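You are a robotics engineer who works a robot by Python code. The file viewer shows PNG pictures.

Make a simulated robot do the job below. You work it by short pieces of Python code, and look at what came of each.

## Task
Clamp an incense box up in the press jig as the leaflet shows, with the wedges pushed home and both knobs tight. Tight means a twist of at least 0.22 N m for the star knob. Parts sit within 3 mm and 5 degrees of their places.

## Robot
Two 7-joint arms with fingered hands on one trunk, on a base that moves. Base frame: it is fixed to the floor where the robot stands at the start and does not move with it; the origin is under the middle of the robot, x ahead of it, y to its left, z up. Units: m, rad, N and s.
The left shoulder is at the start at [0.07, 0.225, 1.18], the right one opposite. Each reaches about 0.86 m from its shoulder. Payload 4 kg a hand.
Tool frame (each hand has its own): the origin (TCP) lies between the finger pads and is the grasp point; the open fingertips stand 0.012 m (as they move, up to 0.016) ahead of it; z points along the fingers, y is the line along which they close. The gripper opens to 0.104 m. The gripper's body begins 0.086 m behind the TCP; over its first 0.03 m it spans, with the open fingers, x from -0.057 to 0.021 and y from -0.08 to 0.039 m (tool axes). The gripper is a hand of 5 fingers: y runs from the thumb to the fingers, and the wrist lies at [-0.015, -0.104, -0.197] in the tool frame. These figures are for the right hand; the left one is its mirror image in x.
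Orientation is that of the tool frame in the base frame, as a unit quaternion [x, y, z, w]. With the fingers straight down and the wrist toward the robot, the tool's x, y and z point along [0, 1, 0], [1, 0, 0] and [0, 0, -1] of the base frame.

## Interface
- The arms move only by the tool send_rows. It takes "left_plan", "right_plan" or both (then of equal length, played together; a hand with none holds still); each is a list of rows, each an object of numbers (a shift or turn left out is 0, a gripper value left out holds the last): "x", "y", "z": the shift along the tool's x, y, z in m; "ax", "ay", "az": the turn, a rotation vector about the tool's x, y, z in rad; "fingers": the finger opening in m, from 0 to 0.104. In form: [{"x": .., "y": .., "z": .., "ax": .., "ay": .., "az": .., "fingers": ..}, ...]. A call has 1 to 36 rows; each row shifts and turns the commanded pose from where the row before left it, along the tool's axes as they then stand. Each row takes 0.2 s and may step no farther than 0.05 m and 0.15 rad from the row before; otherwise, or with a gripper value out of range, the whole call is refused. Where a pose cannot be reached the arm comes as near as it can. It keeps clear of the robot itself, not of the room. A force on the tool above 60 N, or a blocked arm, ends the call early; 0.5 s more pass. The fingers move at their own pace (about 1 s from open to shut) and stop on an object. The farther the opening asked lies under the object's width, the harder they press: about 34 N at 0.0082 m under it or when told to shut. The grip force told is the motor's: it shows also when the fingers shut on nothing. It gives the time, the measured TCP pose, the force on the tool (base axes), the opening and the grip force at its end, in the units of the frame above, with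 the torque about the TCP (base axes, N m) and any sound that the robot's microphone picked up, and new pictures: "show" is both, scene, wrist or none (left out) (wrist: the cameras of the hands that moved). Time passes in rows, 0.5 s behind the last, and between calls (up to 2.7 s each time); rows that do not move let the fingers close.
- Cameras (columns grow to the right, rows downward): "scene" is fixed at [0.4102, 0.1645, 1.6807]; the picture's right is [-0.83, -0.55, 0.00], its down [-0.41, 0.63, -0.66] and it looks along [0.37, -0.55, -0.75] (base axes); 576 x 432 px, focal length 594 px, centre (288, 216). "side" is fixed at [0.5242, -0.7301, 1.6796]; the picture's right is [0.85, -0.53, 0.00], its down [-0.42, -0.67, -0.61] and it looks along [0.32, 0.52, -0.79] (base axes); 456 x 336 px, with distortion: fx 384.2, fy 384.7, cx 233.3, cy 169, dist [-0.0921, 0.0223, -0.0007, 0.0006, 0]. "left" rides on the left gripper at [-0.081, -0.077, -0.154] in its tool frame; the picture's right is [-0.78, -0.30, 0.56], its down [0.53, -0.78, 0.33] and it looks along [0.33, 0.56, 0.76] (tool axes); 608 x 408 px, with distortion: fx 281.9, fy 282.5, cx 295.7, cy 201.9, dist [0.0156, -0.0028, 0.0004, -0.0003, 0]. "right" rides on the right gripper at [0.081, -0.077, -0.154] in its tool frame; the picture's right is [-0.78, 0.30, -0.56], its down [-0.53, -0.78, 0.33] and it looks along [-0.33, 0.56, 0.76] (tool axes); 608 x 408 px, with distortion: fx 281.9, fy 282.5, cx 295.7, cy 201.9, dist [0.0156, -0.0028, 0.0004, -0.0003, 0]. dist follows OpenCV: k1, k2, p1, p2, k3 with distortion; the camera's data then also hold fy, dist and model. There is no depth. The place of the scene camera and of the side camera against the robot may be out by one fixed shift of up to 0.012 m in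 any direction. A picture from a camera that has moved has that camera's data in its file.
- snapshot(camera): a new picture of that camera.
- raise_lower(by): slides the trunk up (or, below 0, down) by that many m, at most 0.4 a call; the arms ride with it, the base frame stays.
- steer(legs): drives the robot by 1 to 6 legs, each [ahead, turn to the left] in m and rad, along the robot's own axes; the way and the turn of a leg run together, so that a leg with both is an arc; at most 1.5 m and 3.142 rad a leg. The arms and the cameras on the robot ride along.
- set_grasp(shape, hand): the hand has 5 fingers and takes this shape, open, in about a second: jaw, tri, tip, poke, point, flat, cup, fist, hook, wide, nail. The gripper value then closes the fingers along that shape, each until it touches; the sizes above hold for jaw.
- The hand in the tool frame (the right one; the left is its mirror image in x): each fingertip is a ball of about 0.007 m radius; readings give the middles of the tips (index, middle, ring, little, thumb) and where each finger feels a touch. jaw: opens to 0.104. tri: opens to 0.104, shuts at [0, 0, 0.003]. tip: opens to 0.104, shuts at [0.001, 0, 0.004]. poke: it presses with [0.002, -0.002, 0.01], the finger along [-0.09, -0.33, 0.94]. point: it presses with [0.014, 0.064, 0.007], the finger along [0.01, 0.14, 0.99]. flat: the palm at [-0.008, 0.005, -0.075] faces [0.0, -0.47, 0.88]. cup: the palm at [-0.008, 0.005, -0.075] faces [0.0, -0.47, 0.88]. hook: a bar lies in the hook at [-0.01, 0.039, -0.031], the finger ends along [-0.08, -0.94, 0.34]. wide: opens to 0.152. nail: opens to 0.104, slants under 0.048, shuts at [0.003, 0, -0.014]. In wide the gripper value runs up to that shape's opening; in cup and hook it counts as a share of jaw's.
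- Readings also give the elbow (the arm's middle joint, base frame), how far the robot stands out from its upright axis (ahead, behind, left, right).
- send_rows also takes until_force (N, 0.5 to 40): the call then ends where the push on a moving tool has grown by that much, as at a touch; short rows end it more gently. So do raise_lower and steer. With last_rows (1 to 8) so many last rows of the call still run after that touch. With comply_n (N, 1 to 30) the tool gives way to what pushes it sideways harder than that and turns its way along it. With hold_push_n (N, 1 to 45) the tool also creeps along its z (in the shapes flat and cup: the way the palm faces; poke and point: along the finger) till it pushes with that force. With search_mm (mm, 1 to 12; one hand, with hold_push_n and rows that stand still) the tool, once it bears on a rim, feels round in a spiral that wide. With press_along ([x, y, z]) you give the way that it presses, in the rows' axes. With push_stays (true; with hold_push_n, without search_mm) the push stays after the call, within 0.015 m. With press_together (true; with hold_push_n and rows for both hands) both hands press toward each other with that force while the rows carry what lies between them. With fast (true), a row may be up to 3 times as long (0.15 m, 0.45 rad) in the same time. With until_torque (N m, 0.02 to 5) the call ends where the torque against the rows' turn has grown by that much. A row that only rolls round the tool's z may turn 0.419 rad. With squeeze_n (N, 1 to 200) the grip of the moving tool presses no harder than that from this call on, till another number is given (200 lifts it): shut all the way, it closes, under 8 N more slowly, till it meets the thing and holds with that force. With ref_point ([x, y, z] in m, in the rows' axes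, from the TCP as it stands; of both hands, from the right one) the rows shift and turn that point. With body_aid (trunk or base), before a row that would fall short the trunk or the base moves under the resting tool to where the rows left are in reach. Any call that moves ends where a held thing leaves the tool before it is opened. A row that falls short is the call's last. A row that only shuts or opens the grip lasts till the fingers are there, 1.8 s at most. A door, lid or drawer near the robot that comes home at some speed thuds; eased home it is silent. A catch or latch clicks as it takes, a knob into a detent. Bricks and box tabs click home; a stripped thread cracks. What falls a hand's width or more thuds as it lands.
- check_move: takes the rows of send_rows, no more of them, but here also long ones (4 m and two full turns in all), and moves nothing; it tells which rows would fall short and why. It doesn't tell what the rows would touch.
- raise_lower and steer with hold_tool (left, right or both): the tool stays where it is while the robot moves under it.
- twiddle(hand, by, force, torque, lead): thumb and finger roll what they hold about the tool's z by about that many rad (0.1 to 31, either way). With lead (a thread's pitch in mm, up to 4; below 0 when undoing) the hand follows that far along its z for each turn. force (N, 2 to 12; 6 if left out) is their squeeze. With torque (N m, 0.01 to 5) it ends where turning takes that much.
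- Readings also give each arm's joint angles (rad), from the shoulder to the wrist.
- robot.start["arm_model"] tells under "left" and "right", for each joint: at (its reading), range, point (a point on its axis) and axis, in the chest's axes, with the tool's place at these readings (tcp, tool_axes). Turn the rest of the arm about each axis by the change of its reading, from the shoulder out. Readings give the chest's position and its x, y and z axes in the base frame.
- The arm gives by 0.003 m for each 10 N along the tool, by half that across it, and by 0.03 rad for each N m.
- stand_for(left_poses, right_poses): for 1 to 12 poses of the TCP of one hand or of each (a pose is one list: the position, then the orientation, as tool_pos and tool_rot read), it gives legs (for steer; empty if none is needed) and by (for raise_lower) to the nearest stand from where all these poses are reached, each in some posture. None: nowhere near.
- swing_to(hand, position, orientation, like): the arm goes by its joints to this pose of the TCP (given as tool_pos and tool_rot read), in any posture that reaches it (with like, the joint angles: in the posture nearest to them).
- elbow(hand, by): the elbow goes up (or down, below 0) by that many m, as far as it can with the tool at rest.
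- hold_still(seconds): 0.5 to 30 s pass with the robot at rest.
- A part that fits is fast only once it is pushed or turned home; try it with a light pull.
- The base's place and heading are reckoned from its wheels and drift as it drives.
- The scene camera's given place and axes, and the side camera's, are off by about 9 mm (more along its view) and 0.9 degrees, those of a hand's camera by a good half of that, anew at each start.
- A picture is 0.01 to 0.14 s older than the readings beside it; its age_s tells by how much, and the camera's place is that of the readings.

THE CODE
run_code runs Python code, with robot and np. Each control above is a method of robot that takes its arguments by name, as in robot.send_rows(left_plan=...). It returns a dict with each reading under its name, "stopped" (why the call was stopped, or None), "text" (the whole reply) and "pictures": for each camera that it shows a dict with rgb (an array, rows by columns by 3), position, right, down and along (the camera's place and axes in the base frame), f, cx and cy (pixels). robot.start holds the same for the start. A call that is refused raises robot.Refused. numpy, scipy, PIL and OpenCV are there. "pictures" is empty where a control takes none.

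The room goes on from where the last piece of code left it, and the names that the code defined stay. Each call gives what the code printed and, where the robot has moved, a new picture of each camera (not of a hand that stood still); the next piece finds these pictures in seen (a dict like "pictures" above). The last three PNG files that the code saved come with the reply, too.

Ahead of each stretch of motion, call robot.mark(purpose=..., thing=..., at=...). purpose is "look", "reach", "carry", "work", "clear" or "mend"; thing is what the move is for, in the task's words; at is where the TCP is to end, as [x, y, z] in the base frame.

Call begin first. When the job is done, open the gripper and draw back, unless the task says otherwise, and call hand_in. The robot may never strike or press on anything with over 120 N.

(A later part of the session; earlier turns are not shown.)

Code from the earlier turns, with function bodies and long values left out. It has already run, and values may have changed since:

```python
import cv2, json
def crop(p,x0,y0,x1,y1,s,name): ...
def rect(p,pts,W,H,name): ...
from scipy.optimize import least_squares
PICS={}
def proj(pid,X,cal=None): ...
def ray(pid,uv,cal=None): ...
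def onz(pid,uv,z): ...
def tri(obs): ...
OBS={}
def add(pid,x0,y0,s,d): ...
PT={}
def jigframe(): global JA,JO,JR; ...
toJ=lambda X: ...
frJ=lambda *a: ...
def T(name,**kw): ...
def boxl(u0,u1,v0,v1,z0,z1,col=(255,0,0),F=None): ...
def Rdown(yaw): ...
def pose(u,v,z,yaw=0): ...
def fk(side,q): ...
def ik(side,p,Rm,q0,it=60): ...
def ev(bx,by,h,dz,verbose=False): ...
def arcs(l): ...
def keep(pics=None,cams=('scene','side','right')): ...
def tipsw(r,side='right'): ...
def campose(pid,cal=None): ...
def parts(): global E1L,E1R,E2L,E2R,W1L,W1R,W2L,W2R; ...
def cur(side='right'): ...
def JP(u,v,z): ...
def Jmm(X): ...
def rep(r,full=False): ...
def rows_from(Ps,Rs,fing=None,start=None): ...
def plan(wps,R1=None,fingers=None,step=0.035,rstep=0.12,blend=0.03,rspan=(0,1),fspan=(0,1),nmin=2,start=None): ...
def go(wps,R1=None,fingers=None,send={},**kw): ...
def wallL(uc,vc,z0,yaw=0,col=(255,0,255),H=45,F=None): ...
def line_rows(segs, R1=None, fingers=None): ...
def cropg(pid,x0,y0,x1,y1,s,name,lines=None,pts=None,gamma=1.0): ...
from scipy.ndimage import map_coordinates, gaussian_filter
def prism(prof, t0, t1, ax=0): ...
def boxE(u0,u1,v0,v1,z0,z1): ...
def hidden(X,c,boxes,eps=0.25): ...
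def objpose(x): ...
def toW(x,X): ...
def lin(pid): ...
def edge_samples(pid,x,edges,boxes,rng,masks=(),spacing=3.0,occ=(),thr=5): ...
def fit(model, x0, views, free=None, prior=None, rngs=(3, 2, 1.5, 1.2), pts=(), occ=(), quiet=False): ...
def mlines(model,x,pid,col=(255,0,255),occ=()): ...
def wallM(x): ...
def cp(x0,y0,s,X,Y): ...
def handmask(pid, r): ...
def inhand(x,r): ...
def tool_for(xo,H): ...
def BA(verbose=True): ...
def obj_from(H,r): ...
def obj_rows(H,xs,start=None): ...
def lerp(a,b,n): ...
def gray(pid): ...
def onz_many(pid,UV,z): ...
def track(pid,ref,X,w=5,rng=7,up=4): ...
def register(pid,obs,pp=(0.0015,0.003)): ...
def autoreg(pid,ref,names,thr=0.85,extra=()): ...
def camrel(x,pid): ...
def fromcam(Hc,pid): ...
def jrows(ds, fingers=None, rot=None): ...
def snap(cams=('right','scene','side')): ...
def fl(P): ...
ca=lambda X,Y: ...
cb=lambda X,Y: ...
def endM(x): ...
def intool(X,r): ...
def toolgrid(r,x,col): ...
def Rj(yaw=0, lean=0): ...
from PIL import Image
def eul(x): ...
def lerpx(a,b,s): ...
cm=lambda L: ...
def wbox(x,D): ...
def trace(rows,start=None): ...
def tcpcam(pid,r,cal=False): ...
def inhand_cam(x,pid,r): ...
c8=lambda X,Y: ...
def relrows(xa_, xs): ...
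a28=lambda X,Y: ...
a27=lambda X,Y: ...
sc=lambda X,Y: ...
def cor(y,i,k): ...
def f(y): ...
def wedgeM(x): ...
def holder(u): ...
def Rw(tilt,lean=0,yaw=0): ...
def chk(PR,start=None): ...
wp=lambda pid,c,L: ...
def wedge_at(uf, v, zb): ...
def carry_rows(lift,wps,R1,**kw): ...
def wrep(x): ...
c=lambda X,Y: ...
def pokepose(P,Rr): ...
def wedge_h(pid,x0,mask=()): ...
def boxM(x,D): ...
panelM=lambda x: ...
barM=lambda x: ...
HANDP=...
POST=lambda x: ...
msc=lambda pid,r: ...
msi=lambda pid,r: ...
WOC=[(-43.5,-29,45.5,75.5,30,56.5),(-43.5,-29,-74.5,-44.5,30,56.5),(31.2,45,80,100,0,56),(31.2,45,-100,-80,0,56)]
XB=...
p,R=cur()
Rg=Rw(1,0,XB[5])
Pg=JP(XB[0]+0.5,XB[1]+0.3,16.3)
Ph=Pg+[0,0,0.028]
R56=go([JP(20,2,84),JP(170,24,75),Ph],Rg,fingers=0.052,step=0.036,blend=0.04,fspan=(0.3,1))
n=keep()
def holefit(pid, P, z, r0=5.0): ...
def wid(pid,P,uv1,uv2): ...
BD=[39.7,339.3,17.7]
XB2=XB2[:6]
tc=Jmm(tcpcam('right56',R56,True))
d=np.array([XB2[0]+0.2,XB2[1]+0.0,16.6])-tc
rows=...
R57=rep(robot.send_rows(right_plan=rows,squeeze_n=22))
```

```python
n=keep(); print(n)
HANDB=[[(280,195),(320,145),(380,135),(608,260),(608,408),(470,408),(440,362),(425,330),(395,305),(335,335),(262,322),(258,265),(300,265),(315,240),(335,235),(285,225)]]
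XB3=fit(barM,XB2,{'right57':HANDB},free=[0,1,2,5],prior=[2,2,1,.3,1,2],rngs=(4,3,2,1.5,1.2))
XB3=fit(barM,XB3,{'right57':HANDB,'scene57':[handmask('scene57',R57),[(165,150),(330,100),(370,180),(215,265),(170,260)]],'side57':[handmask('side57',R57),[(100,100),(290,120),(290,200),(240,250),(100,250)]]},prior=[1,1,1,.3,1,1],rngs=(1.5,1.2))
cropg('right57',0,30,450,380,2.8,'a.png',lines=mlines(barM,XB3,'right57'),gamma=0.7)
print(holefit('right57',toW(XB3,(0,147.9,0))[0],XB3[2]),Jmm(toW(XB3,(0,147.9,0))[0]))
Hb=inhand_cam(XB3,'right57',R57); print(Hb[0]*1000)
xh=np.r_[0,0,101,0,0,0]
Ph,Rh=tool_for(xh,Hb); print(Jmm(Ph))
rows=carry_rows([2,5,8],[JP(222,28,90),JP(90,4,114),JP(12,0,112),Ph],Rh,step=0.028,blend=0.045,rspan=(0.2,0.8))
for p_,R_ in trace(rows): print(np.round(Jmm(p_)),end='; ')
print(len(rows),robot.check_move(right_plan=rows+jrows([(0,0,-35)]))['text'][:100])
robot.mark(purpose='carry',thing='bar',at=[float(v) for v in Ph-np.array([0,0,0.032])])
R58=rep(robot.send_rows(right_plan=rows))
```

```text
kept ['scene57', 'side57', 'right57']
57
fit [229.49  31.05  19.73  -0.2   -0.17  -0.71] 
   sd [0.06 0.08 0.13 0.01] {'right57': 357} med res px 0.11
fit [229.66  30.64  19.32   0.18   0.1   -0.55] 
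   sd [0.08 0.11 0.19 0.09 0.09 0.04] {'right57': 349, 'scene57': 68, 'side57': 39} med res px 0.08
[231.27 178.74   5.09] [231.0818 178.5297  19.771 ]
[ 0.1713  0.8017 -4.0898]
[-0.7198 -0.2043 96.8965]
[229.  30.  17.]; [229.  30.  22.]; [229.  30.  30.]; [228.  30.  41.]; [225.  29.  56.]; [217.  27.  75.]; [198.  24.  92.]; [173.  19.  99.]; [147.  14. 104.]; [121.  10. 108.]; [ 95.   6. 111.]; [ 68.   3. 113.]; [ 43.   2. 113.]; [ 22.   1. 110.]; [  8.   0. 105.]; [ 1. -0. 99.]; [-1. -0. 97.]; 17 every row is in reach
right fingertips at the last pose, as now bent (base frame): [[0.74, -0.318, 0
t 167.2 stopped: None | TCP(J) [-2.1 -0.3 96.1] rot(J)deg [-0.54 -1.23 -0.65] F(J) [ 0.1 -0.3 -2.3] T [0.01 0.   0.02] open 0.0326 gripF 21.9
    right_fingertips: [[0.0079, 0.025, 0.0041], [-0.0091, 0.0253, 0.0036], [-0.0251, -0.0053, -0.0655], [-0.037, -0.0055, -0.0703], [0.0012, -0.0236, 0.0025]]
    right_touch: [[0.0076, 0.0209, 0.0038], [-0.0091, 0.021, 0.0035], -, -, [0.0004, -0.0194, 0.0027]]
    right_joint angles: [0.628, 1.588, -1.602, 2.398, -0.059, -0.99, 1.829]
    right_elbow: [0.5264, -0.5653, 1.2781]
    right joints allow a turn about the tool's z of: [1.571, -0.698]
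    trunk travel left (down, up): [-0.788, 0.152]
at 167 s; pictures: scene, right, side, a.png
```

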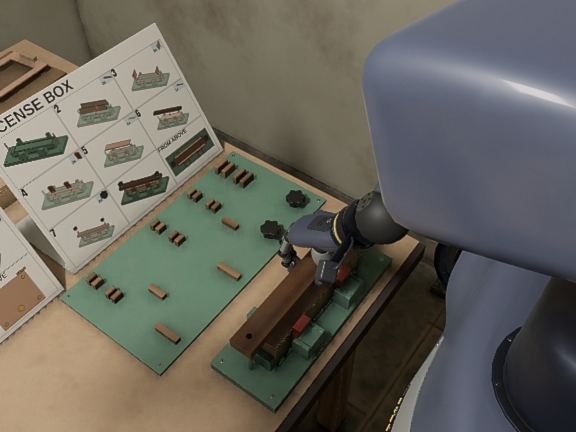

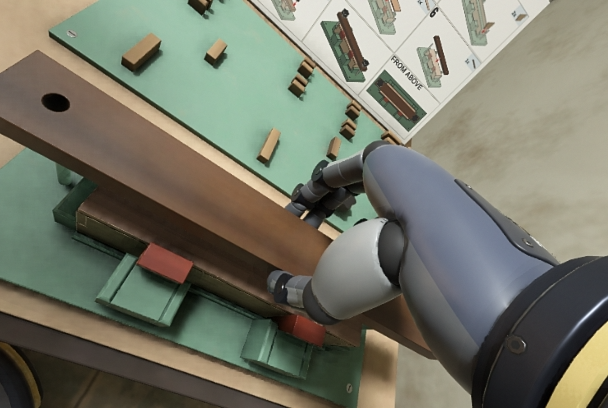

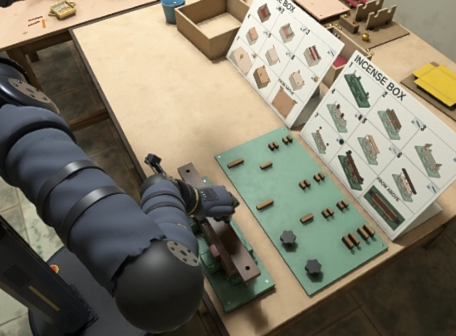

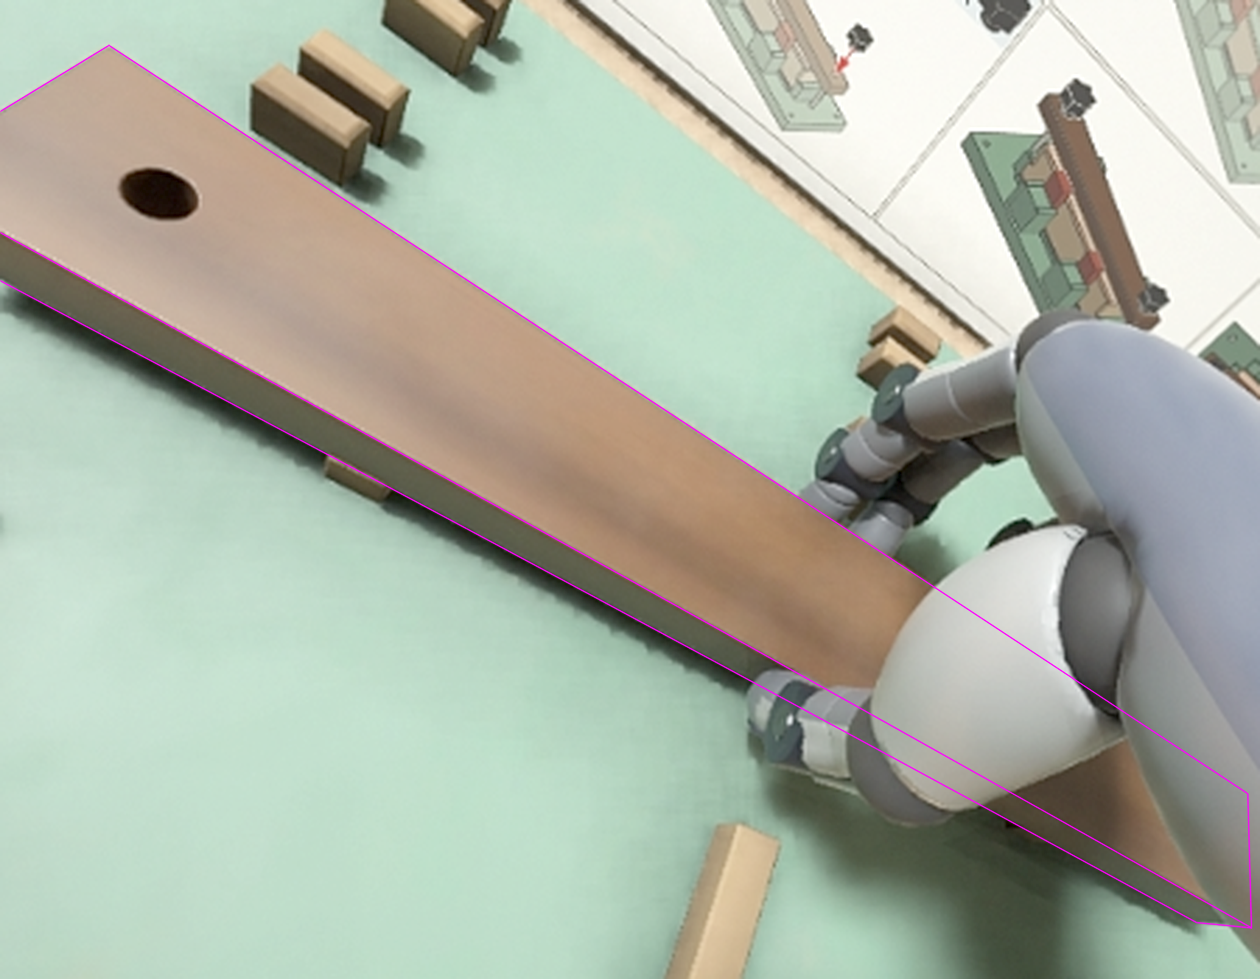

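```python
n=keep(); print(n)
def addpt(name,pid,uv,z): PT[name]=onz(pid,np.array(uv,float),JP(0,0,z)[2])
# extra marks for registration, taken from picture 52
addpt('A1','right52',cp(30,70,4.6,305,1055),31.6); addpt('A2','right52',cp(30,70,4.6,688,1188),31.6); addpt('A3','right52',cp(30,70,4.6,470,810),31.6)
addpt('A4','right52',cp(240,270,6.5,95,605),0); addpt('A5','right52',cp(240,270,6.5,562,770),31.6)
REG=['J1','J4','BRL','EOT','EOB','RLO','A1','A2','A3','A4','A5','T2']
ex=track('right58','right49',PT['T2'])
autoreg('right58','right52',REG[:-1],thr=0.85,extra=[(PT['T2'],ex[0])] if ex and ex[1]>0.8 else []); print(ex)
xp=fromcam(camrel(XB3,'right57'),'right58'); print(xp)
msc=lambda pid,r:[handmask(pid,r),[(305,245),(345,245),(345,290),(305,290)]]
msi=lambda pid,r:[handmask(pid,r),[(100,150),(205,185),(212,300),(100,300)]]
XB4=fit(barM,xp,{'right58':HANDB,'scene58':msc('scene58',R58),'side58':msi('side58',R58)},prior=[1,1,1,1,1,1],rngs=(3,2,1.5,1.2))
def brep(x): print('hole bottoms',np.round(Jmm(toW(x,[(0,147.9,-17.7),(0,-147.9,-17.7)])),1).tolist())
brep(XB4)
for pid,s in (('right58',1),('scene58',1),('side58',1),('side58',-1)):
    P=toW(XB4,(0,s*147.9,0))[0]; print(pid,s,holefit(pid,P,Jmm(P)[2]),np.round(Jmm(P),1))
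cropg('right58',0,30,450,408,2.8,'a.png',lines=mlines(barM,XB4,'right58'),pts=[PT[k] for k in REG],gamma=0.7)
cropg('scene58',215,235,345,385,7,'b.png',lines=mlines(barM,XB4,'scene58'),gamma=0.7)
cropg('side58',165,155,280,300,8,'c.png',lines=mlines(barM,XB4,'side58'),pts=[PT['J3'],PT['J4'],JP(0,-148,0)],gamma=0.7)
```

```text
kept ['scene58', 'side58', 'right58']
58
[('EOT', 0.91), ('EOB', 0.99), ('RLO', 0.93), ('A1', 0.97), ('A2', 0.99), ('A3', 0.98), ('A4', 0.98)]
reg right58 shift(J,mm) [-0.1 -0.3  0.2] rot mrad [-0.1 -1.2  0.2] res [2.3 0.7 0.4 0.2 0.1 0.2 0.2]
(array([71.4421, 33.3442]), 0.6212387681007385)
[ -0.8867  -1.0117 100.7715  -0.007    0.0127  -0.0861]
fit [-1.01 -1.16 99.97 -0.25 -0.37  0.2 ] 
   sd [0.09 0.11 0.21 0.09 0.11 0.04] {'right58': 306, 'scene58': 78, 'side58': 45} med res px 0.08
hole bottoms [[-1.4, 146.7, 81.6], [-0.4, -149.1, 82.9]]
right58 1 [ -1.64 146.82   5.14] [ -1.5 146.7  99.3]
scene58 1 [ -1.16 146.16   4.75] [ -1.5 146.7  99.3]
side58 1 [ -1.16 146.66   4.56] [ -1.5 146.7  99.3]
side58 -1 [  -0.29 -149.13    4.57] [  -0.5 -149.1  100.6]
at 167 s; pictures: a.png, b.png, c.png
```

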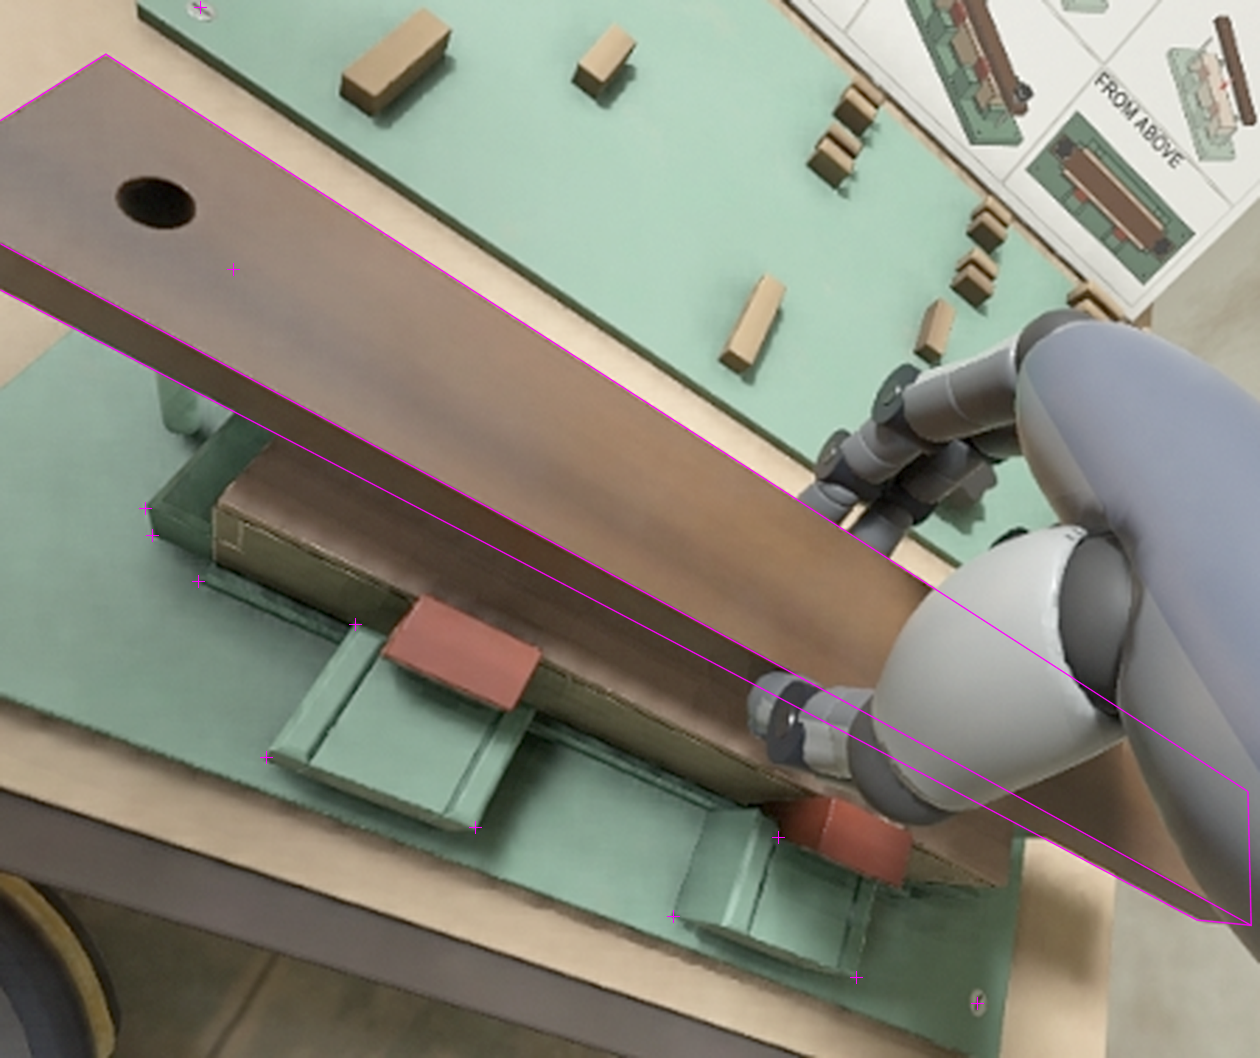

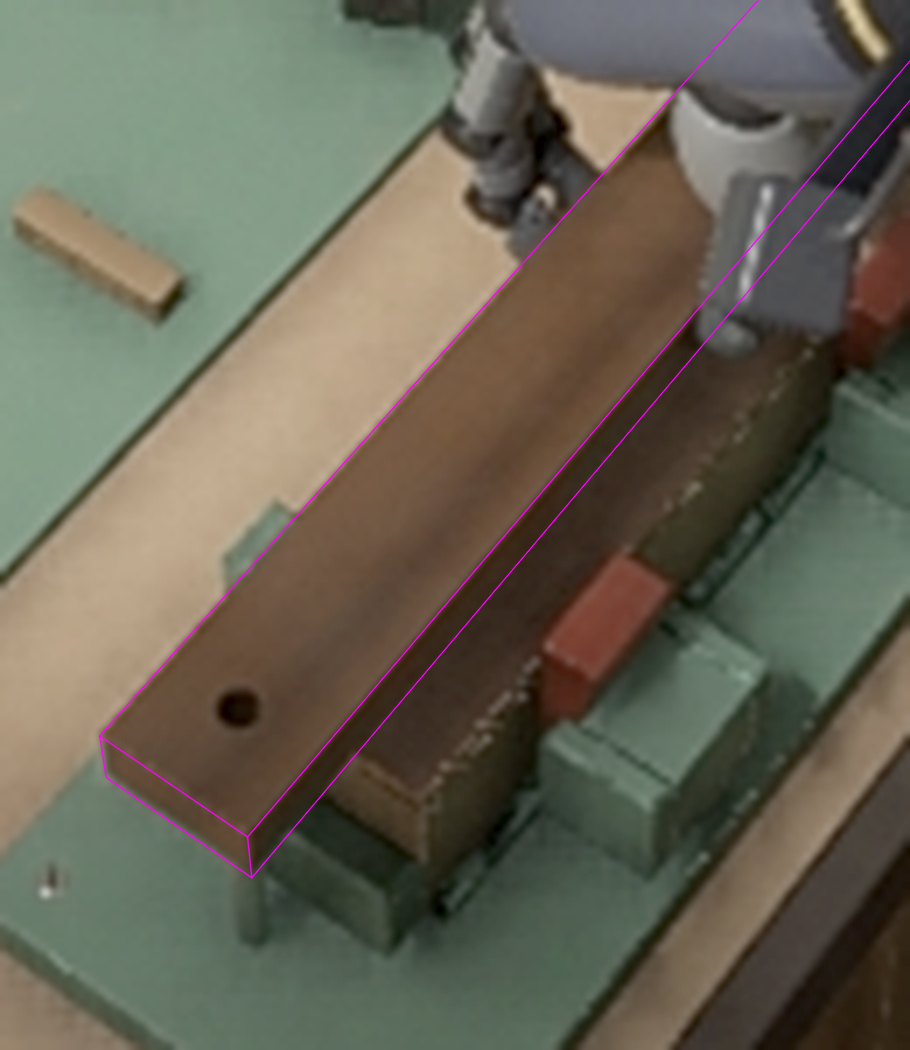

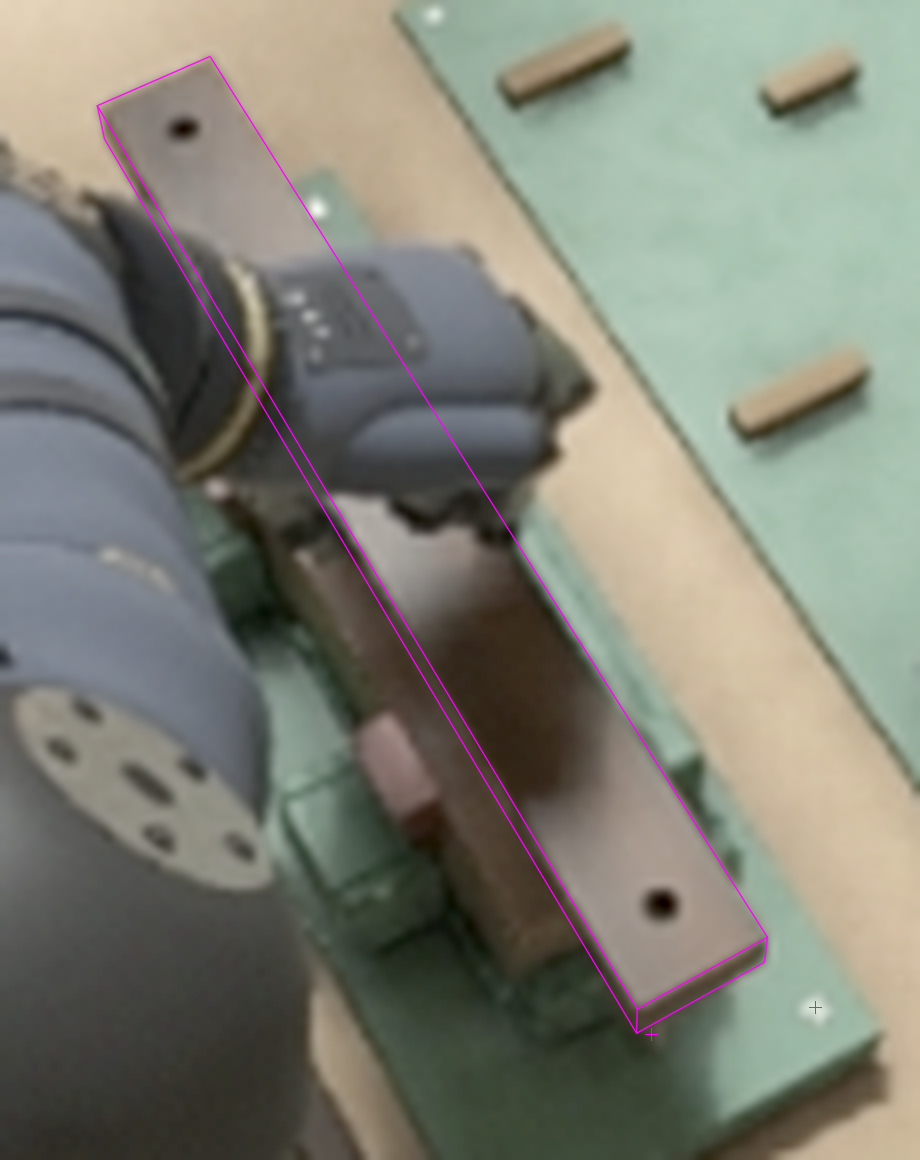

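```python
J4uv=cp(0,30,2.8,978,1002); T2uv=cp(0,30,2.8,201,11)
print(proj('right58',PT['J4'])-J4uv,proj('right58',PT['T2'])-T2uv)
xs=[]
for s_,z in [(0.5,99),(0.9,97.3),(1,95.8)]:
    q=lerpx(XB4,np.r_[0.0,0.0,z,-0.1,0,0.0],s_); q[2]=z; xs.append(q)
R59=rep(robot.send_rows(right_plan=relrows(XB4,xs),until_force=4))
```

```text
[[-0.0571  0.3624]] [[-0.0726 -1.3044]]
t 168.3 stopped: None | TCP(J) [-1.   0.5 92.3] rot(J)deg [-0.15 -0.81 -0.57] F(J) [-0.1  0.6 -1.5] T [0. 0. 0.] open 0.032 gripF 21.9
    right_fingertips: [[0.0088, 0.0252, 0.004], [-0.0091, 0.0253, 0.0036], [-0.0249, -0.0042, -0.0655], [-0.0365, -0.0062, -0.0706], [0.0012, -0.0236, 0.0025]]
    right_touch: [[0.0091, 0.0211, 0.0036], [-0.0089, 0.0209, 0.0043], -, -, [0.0001, -0.0195, 0.0025]]
    right_joint angles: [0.628, 1.581, -1.6, 2.382, -0.052, -0.974, 1.829]
    right_elbow: [0.5299, -0.5675, 1.2791]
    right joints allow a turn about the tool's z of: [1.571, -0.698]
    trunk travel left (down, up): [-0.788, 0.152]
at 168 s; pictures: scene, right, side
```

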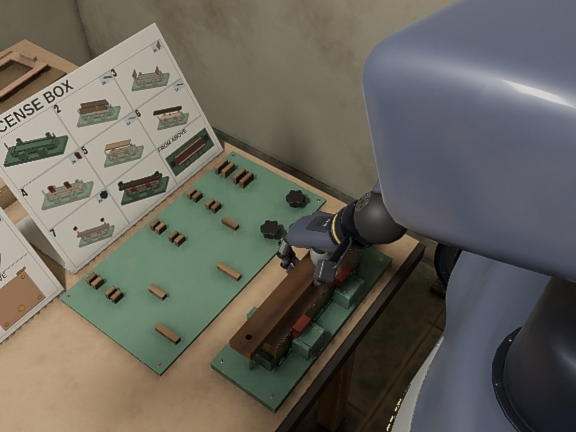

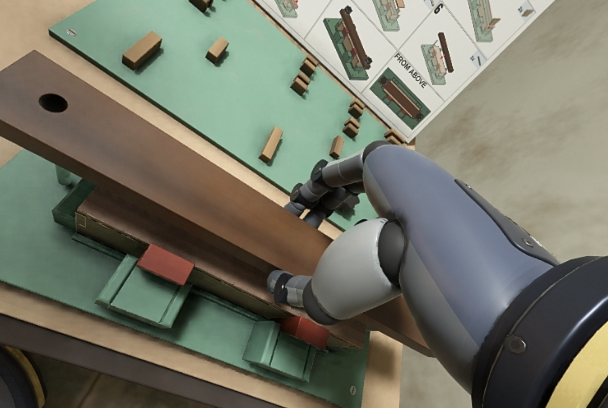

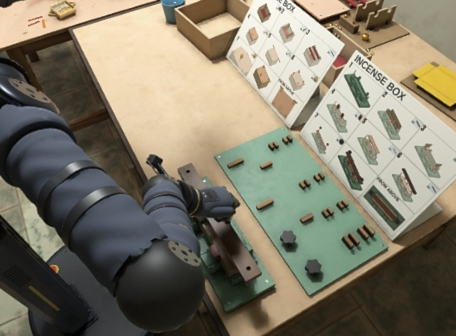

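```python
n=keep(); print(n)
REG2=['J4','BRL','EOB','RLO','A1','A2','A3','A4','A5','T2']
autoreg('right58','right52',['EOB','RLO','A1','A2','A3','A4'],thr=0.85,extra=[(PT['J4'],J4uv),(PT['T2'],T2uv)])
XB4=fit(barM,XB4,{'right58':HANDB,'scene58':msc('scene58',R58),'side58':msi('side58',R58)},prior=[1,1,1,1,1,1],rngs=(1.5,1.2)); brep(XB4)
autoreg('right59','right58',REG2,thr=0.85)
xp=fromcam(camrel(XB4,'right58'),'right59'); print(xp); brep(xp)
XB5=fit(barM,xp,{'right59':HANDB,'scene59':msc('scene59',R59),'side59':msi('side59',R59)},prior=[1,1,1,1,1,1],rngs=(2,1.5,1.2)); brep(XB5)
for pid,s in (('right59',1),('scene59',1),('side59',1),('side59',-1)):
    P=toW(XB5,(0,s*147.9,0))[0]; print(pid,s,holefit(pid,P,Jmm(P)[2]),np.round(Jmm(P),1))
for k in ('SL','SR'): print(k,{p:np.round(proj(p,PT[k])[0]-OBS[k][p],2).tolist() for p in OBS[k]})
```

```text
kept ['scene59', 'side59', 'right59']
59
[('EOB', 0.99), ('RLO', 0.93), ('A1', 0.97), ('A2', 0.99), ('A3', 0.98), ('A4', 0.98)]
reg right58 shift(J,mm) [-0.4 -0.6  0.9] rot mrad [ 1.  -2.   2.1] res [0.2 0.2 0.2 0.1 0.4 0.2 0.4 0.1]
fit [ -1.15  -1.23 100.49  -0.1   -0.46   0.19] 
   sd [0.1  0.09 0.22 0.09 0.11 0.04] {'right58': 305, 'scene58': 78, 'side58': 45} med res px 0.08
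hole bottoms [[-1.5, 146.6, 82.5], [-0.5, -149.2, 83.0]]
[('J4', 0.91), ('BRL', 0.94), ('EOB', 1.0), ('RLO', 0.95), ('A1', 0.96), ('A2', 0.99), ('A3', 0.99), ('A4', 0.96), ('A5', 0.9), ('T2', 0.91)]
reg right59 shift(J,mm) [-1.8 -1.  -0.2] rot mrad [-0.1  1.4  0.3] res [0.2 0.4 0.2 0.2 0.5 0.2 0.1 0.1 0.3 0.1]
[ 0.2985 -1.1085 96.6569  0.2425 -0.1376  0.1657]
hole bottoms [[-0.1, 146.9, 79.6], [0.8, -148.9, 78.3]]
fit [ 0.35 -0.88 96.74  0.4  -0.02  0.63] 
   sd [0.09 0.1  0.21 0.09 0.1  0.04] {'right59': 321, 'scene59': 76, 'side59': 46} med res px 0.08
hole bottoms [[-1.3, 147.1, 80.1], [2.0, -148.6, 78.0]]
right59 1 [ -1.39 147.09   5.15] [ -1.3 147.   97.8]
scene59 1 [ -1.05 146.83   4.81] [ -1.3 147.   97.8]
side59 1 [ -1.05 146.29   4.22] [ -1.3 147.   97.8]
side59 -1 [   2.2  -148.69    4.69] [   2.  -148.8   95.7]
SL {'scene0': [0.12, -0.25], 'side0': [-0.11, -0.23], 'right0': [0.59, -0.41], 'left0': [0.06, 0.3], 'right1': [0.08, 0.01], 'right14': [-0.04, 0.1], 'right23': [0.4, 0.41], 'right16': [-0.15, 0.02], 'right29': [-0.06, -0.15], 'right35': [-0.03, -0.02], 'right52': [-0.07, 0.06]}
SR {'scene0': [0.19, -0.18], 'side0': [0.0, -0.46], 'right6': [-0.43, 0.1], 'right29': [-0.05, 0.17]}
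at 168 s; pictures: none, as the robot has not moved
```

```python
xs=[]
for s_,z in [(0.6,96),(1,95.2)]:
    q=lerpx(XB5,np.r_[0.0,0.0,z,0.1,0,0.0],s_); q[2]=z; xs.append(q)
R60=rep(robot.send_rows(right_plan=relrows(XB5,xs),until_force=4))
```

```text
t 169.1 stopped: None | TCP(J) [-0.7  0.8 91.8] rot(J)deg [-0.39 -1.06 -1.14] F(J) [ 0.1 -0.4 -0.6] T [-0.011  0.02   0.01 ] open 0.032 gripF 21.6
    right_fingertips: [[0.0088, 0.0252, 0.004], [-0.0078, 0.0254, 0.0042], [-0.0249, -0.0042, -0.0655], [-0.0365, -0.0062, -0.0706], [0.0012, -0.0236, 0.0025]]
    right_touch: [[0.0091, 0.0211, 0.0047], [-0.0087, 0.0207, 0.0036], -, -, [0.0005, -0.019, 0.0031]]
    right_joint angles: [0.625, 1.569, -1.604, 2.382, -0.061, -0.998, 1.838]
    right_elbow: [0.5339, -0.5652, 1.2748]
    right joints allow a turn about the tool's z of: [1.571, -0.698]
    trunk travel left (down, up): [-0.788, 0.152]
at 169 s; pictures: scene, side
```

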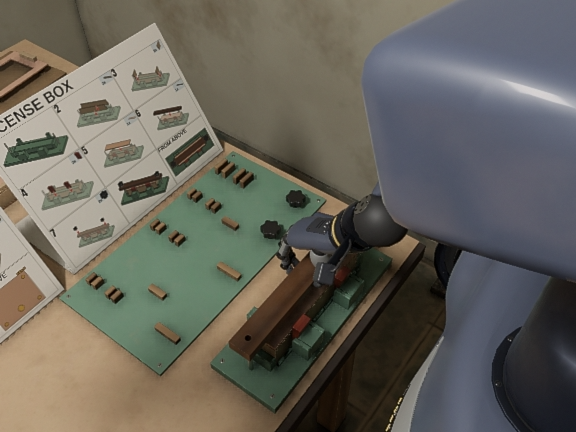

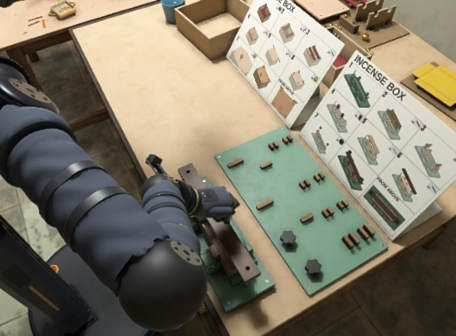

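```python
def barmeas(r,xprev,pprev):
    n=keep(); pid='right%d'%n
    autoreg(pid,'right58',REG2,thr=0.85)
    xp=fromcam(camrel(xprev,pprev),pid); brep(xp)
    x=fit(barM,xp,{pid:HANDB,'scene%d'%n:msc('scene%d'%n,r),'side%d'%n:msi('side%d'%n,r)},prior=[1,1,1,1,1,1],rngs=(2.5,2,1.5,1.2)); brep(x)
    for p_,s in ((pid,1),('scene%d'%n,1),('side%d'%n,1),('side%d'%n,-1)):
        P=toW(x,(0,s*147.9,0))[0]; print(p_,s,holefit(p_,P,Jmm(P)[2]),np.round(Jmm(P),1))
    return x,pid
XB6,pid6=barmeas(R60,XB5,'right59')
```

```text
kept ['scene60', 'side60', 'right60']
[('J4', 0.95), ('BRL', 0.89), ('EOB', 0.99), ('RLO', 0.94), ('A1', 0.97), ('A2', 1.0), ('A3', 0.98), ('A4', 0.95), ('T2', 0.88)]
reg right60 shift(J,mm) [-0.2 -0.3  1.5] rot mrad [ 0.9 -0.6  1.9] res [0.3 5.9 0.2 0.3 0.2 0.1 0.1 0.3 0.1]
hole bottoms [[-0.4, 147.8, 77.8], [0.4, -148.0, 77.5]]
fit [-0.05 -0.03 95.37  0.11 -0.33  0.15] 
   sd [0.08 0.09 0.18 0.08 0.1  0.03] {'right60': 336, 'scene60': 78, 'side60': 45} med res px 0.07
hole bottoms [[-0.3, 147.9, 78.0], [0.5, -147.9, 77.4]]
right60 1 [ -0.53 147.9    5.17] [ -0.4 147.9  95.7]
scene60 1 [ -0.32 148.12   4.68] [ -0.4 147.9  95.7]
side60 1 [ -0.63 147.43   4.4 ] [ -0.4 147.9  95.7]
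side60 -1 [   0.83 -147.72    4.55] [   0.4 -147.9   95.1]
at 169 s; pictures: none, as the robot has not moved
```

```python
ds=[(-0.1,0,-1.5),(0,0,-1.5),(0,0,-1.5),(0,0,-1.5),(0,0,-2),(0,0,-3),(0,0,-3.5),(0,0,-3.5),(0,0,-3),(0,0,-2.5),(0,0,-1.5),(0,0,-1.2),(0,0,-1),(0,0,-0.8)]
print(np.sum(ds,0))
R61=rep(robot.send_rows(right_plan=jrows(ds),until_force=4))
```

```text
[ -0.1   0.  -28. ]
t 172.0 stopped: None | TCP(J) [-0.7 -0.2 65.5] rot(J)deg [-0.39 -1.06 -1.14] F(J) [-0.4  0.1  1.9] T [-0.01 -0.01  0.01] open 0.0322 gripF 21.7
    right_fingertips: [[0.0088, 0.0252, 0.004], [-0.0092, 0.0258, 0.0046], [-0.0249, -0.0042, -0.0655], [-0.0365, -0.0062, -0.0706], [-0.0003, -0.0232, 0.0033]]
    right_touch: [[0.0093, 0.0211, 0.004], [-0.0092, 0.0212, 0.004], -, -, [0.0005, -0.0193, 0.0034]]
    right_joint angles: [0.588, 1.506, -1.623, 2.311, -0.127, -0.993, 1.888]
    right_elbow: [0.5429, -0.5607, 1.2552]
    right joints allow a turn about the tool's z of: [1.745, -0.698]
    trunk travel left (down, up): [-0.788, 0.152]
at 172 s; pictures: scene, right, side
```

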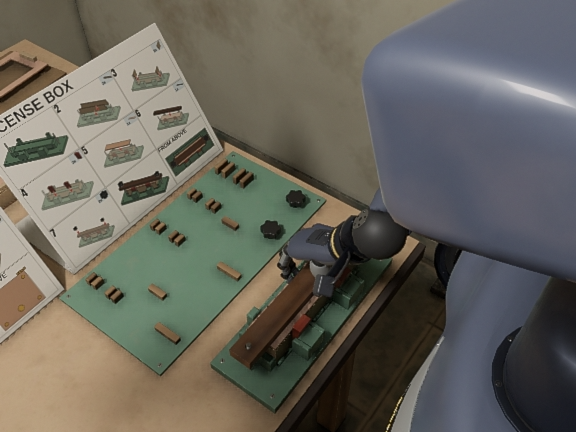

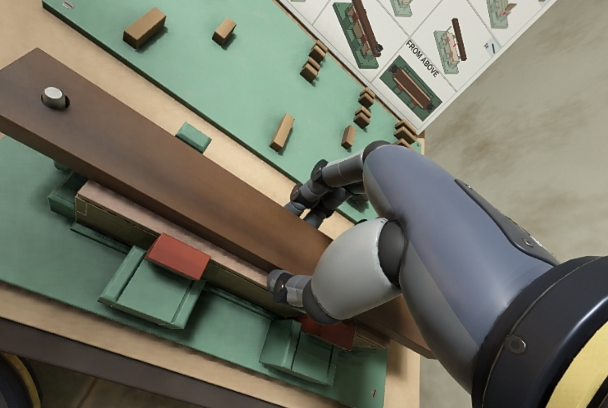

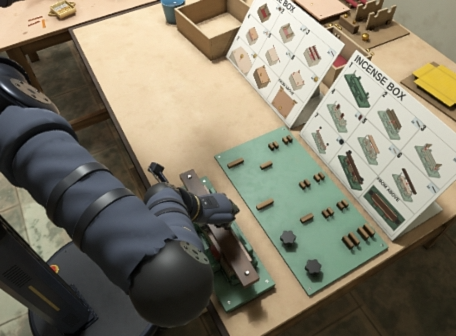

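```python
XB7,pid7=barmeas(R61,XB6,pid6)
def topview(pid,c,z,half=28,s=8):
    o=np.arange(-half,half,1/s); V,U=np.meshgrid(-o,-o)
    X=JO+np.stack([(U+c[0]).ravel(),(V+c[1]).ravel(),np.full(U.size,z)],1)@JR.T/1000
    q=np.float32(proj(pid,X)-0.5).reshape(*U.shape,2); im=cv2.remap(PICS[pid][1]['rgb'],q[...,0],q[...,1],cv2.INTER_CUBIC)
    return (255*(im/255.)**0.55).astype(np.uint8)
k1=Jmm(PT['K1']); k2=Jmm(PT['K2']); print(k1,k2)
row=lambda c,ps:np.hstack([topview(p,c,11.7) for p in ps])
Image.fromarray(np.vstack([row(k1,['scene61','side61','right29']),row(k2,['scene61','side61','right29']),row(k1,['right41','right44','right1'])])).save('a.png')
cropg('right32',275,370,365,408,14,'b.png',gamma=0.55)
cropg('right30',275,365,335,408,18,'c.png',gamma=0.55)
```

```text
kept ['scene61', 'side61', 'right61']
[('EOB', 0.96), ('RLO', 0.95), ('A1', 0.98), ('A2', 0.99), ('A3', 0.98), ('A4', 0.98), ('A5', 0.86)]
reg right61 shift(J,mm) [-0.1 -0.4  0.5] rot mrad [ 1.1 -0.1  0. ] res [0.3 0.2 0.2 0.1 0.2 0.2 0.1]
hole bottoms [[-0.3, 147.9, 51.2], [0.3, -147.9, 50.9]]
fit [ 0.04 -0.15 69.15  0.14  0.23 -0.38] 
   sd [0.08 0.09 0.19 0.08 0.09 0.04] {'right61': 345, 'scene61': 92, 'side61': 46} med res px 0.09
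hole bottoms [[0.9, 147.8, 51.8], [-1.0, -148.0, 51.1]]
right61 1 [  0.9  147.85   5.25] [  1.  147.7  69.5]
scene61 1 [ -0.41 149.1    5.63] [  1.  147.7  69.5]
side61 1 [  0.63 149.55   7.6 ] [  1.  147.7  69.5]
side61 -1 [   0.63 -146.8     6.91] [  -0.9 -148.    68.8]
[148.3213 -97.087   11.71  ] [ 157.8591 -191.2954   11.7264]
at 172 s; pictures: a.png, b.png, c.png
```

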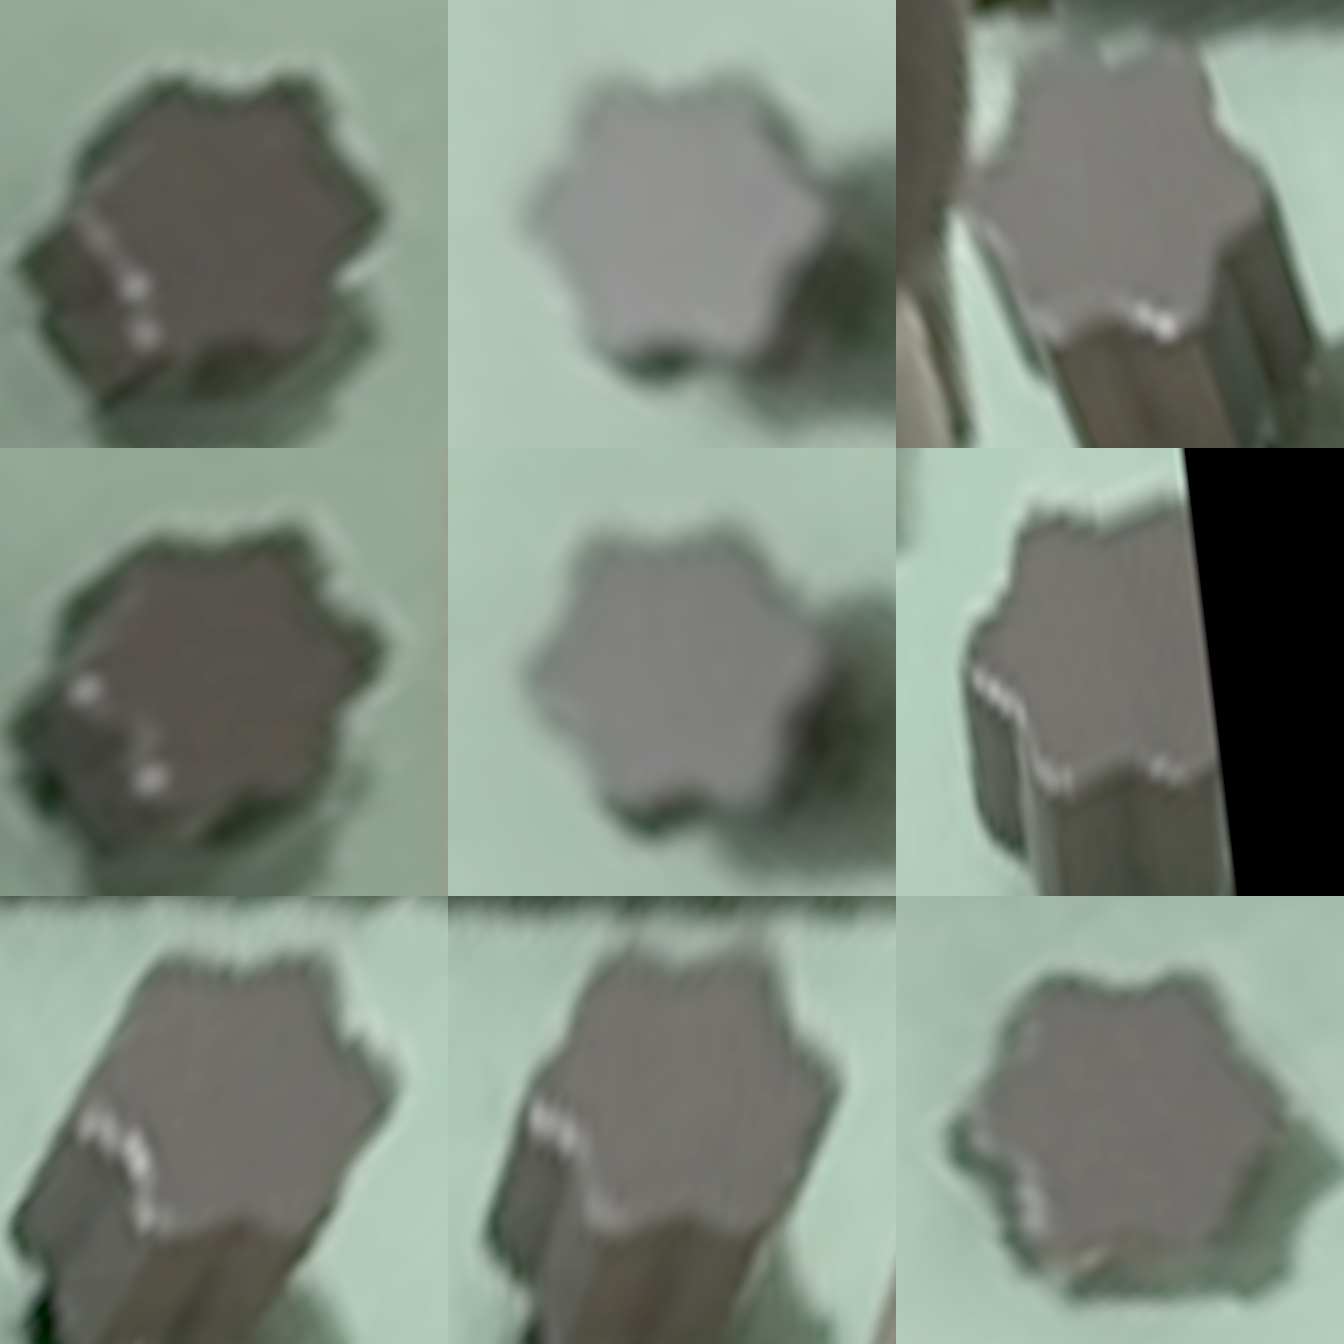

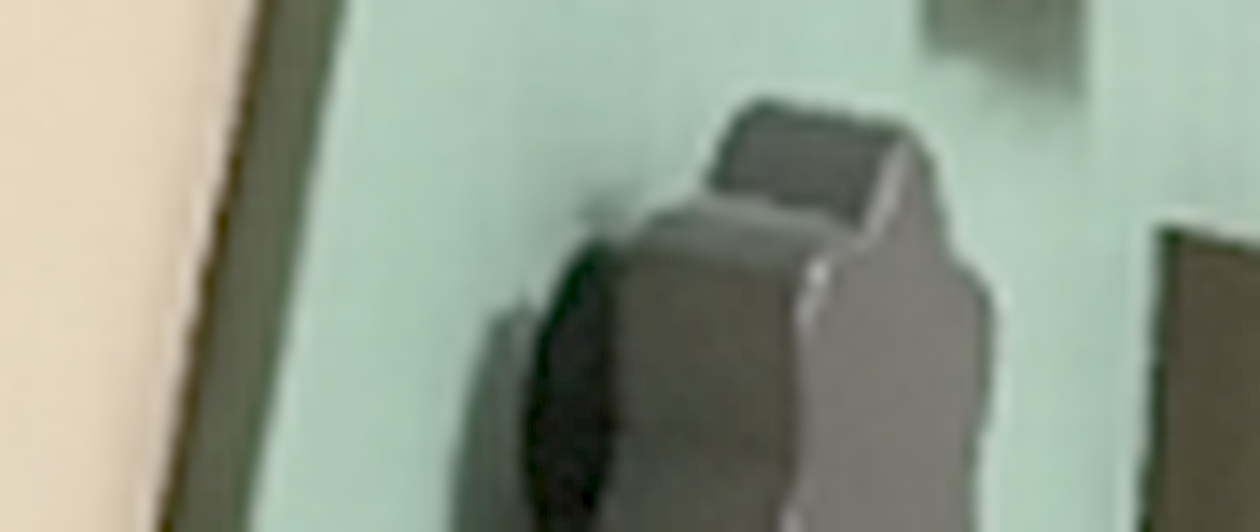

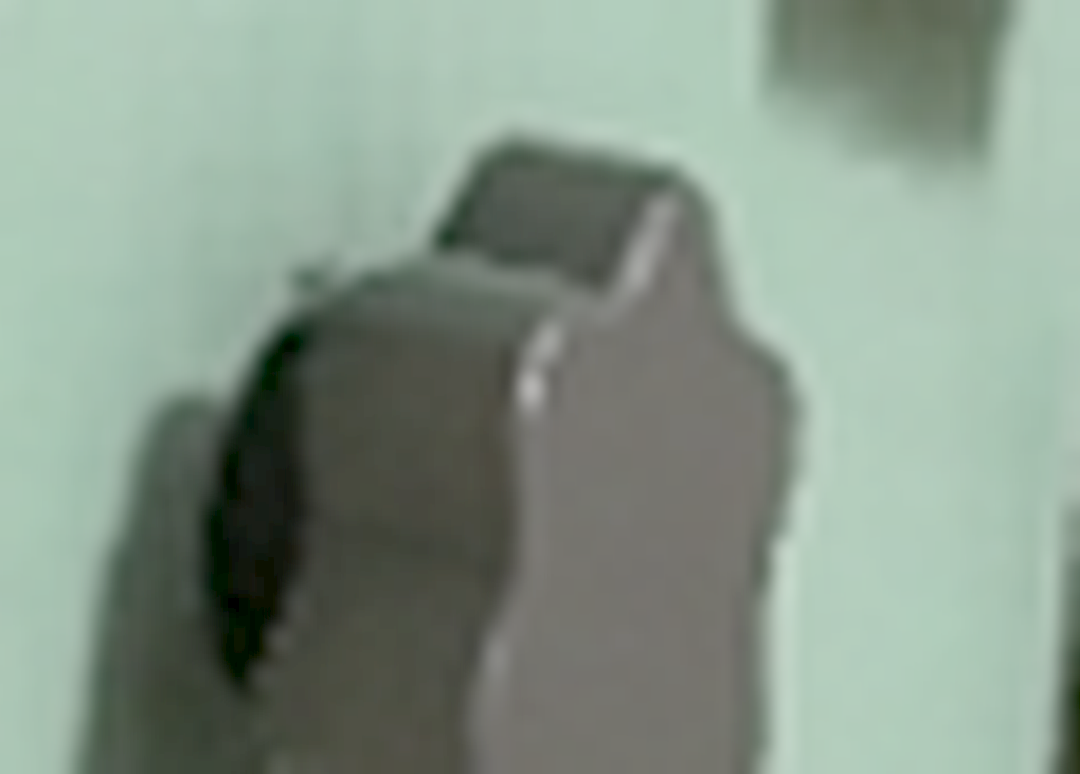

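```python
KD=[19.5,15.5,13.0,13.5,23.0]
def knobM(x):   # origin: middle of the top; valleys along the object's x
    R1,R0,hs,rh,Hk=x[6:11] if len(x)>6 else KD
    th=np.radians(np.arange(0,360,10.)); ph=np.abs(((np.degrees(th)+30)%60)-30)/30  # 0 valley .. 1 lobe
    r=R0+(R1-R0)*np.interp(ph,[0,1/3,2/3,1],[0,0.22,0.78,1])
    P=np.stack([r*np.cos(th),r*np.sin(th)],1); n_=len(P); E=[]
    for i in range(0,n_):
        a,b=P[i],P[(i+1)%n_]; E.append((np.r_[a,0],np.r_[b,0])); E.append((np.r_[a,-hs],np.r_[b,-hs]))
    for i in range(3,n_,6): E.append((np.r_[P[i],0],np.r_[P[i],-hs]))
    Q=[rh*np.array([np.cos(a),np.sin(a)]) for a in np.radians(np.arange(0,360,20.))]
    for i in range(len(Q)): E.append((np.r_[Q[i],-Hk],np.r_[Q[(i+1)%len(Q)],-Hk]))
    Bx=[(-R0+1,R0-1,-11,11,-hs,0),(-6,6,-R1+3,R1-3,-hs,0),(-11,11,-R0+1.5,R0-1.5,-hs,0),(-rh*.7,rh*.7,-rh*.7,rh*.7,-Hk,-hs+.3),(-rh*.92,rh*.92,-rh*.38,rh*.38,-Hk,-hs+.3),(-rh*.38,rh*.38,-rh*.92,rh*.92,-Hk,-hs+.3)]
    return E,Bx
XK1=np.r_[148.3,-97.1,11.7,0,0,2]; XK2=np.r_[157.9,-191.3,11.7,0,0,4]
ims=[]
for pid,xk in [('right29',XK1),('right41',XK1),('right45',XK1),('right29',XK2),('right32',XK2),('right1',XK1)]:
    q=proj(pid,toW(xk,(0,0,-8)))[0]; x0_,y0_=int(q[0])-22,int(q[1])-22
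    cropg(pid,x0_,y0_,x0_+44,y0_+44,10,'t.png',lines=mlines(knobM,xk,pid),gamma=0.55); ims.append(np.array(Image.open('t.png')))
Image.fromarray(np.vstack([np.hstack(ims[:3]),np.hstack(ims[3:])])).save('a.png')
p,R=cur()
for yaw in (0,20,40,60):
    PR=[(p+[0,0,0.03],R),(JP(148,-97,45),Rj(2,0)),(JP(148,-97,8),Rj(2,0)),(JP(148,-97,80),Rj(2,0)),(JP(60,50,125),Rj(yaw/2,0)),(JP(0,148,115),Rj(yaw,0)),(JP(0,148,88),Rj(yaw,0)),(JP(0,148,88),Rj(yaw-30,0)),(JP(0,148,88),Rj(yaw+30,0))]
    print('L',yaw,chk(PR).split('\n')[0][:130])
    PR=[(p+[0,0,0.03],R),(JP(158,-191,45),Rj(4,0)),(JP(158,-191,8),Rj(4,0)),(JP(158,-191,80),Rj(4,0)),(JP(0,-148,115),Rj(yaw,0)),(JP(0,-148,88),Rj(yaw,0)),(JP(0,-148,88),Rj(yaw-30,0)),(JP(0,-148,88),Rj(yaw+30,0))]
    print('R',yaw,chk(PR).split('\n')[0][:130])
```

```text
L 0 every row is in reach
R 0 every row is in reach
L 20 every row is in reach
R 20 every row is in reach
L 40 every row is in reach
R 40 every row is in reach
L 60 every row is in reach
R 60 every row is in reach
at 172 s; pictures: scene, side, t.png, a.png
```

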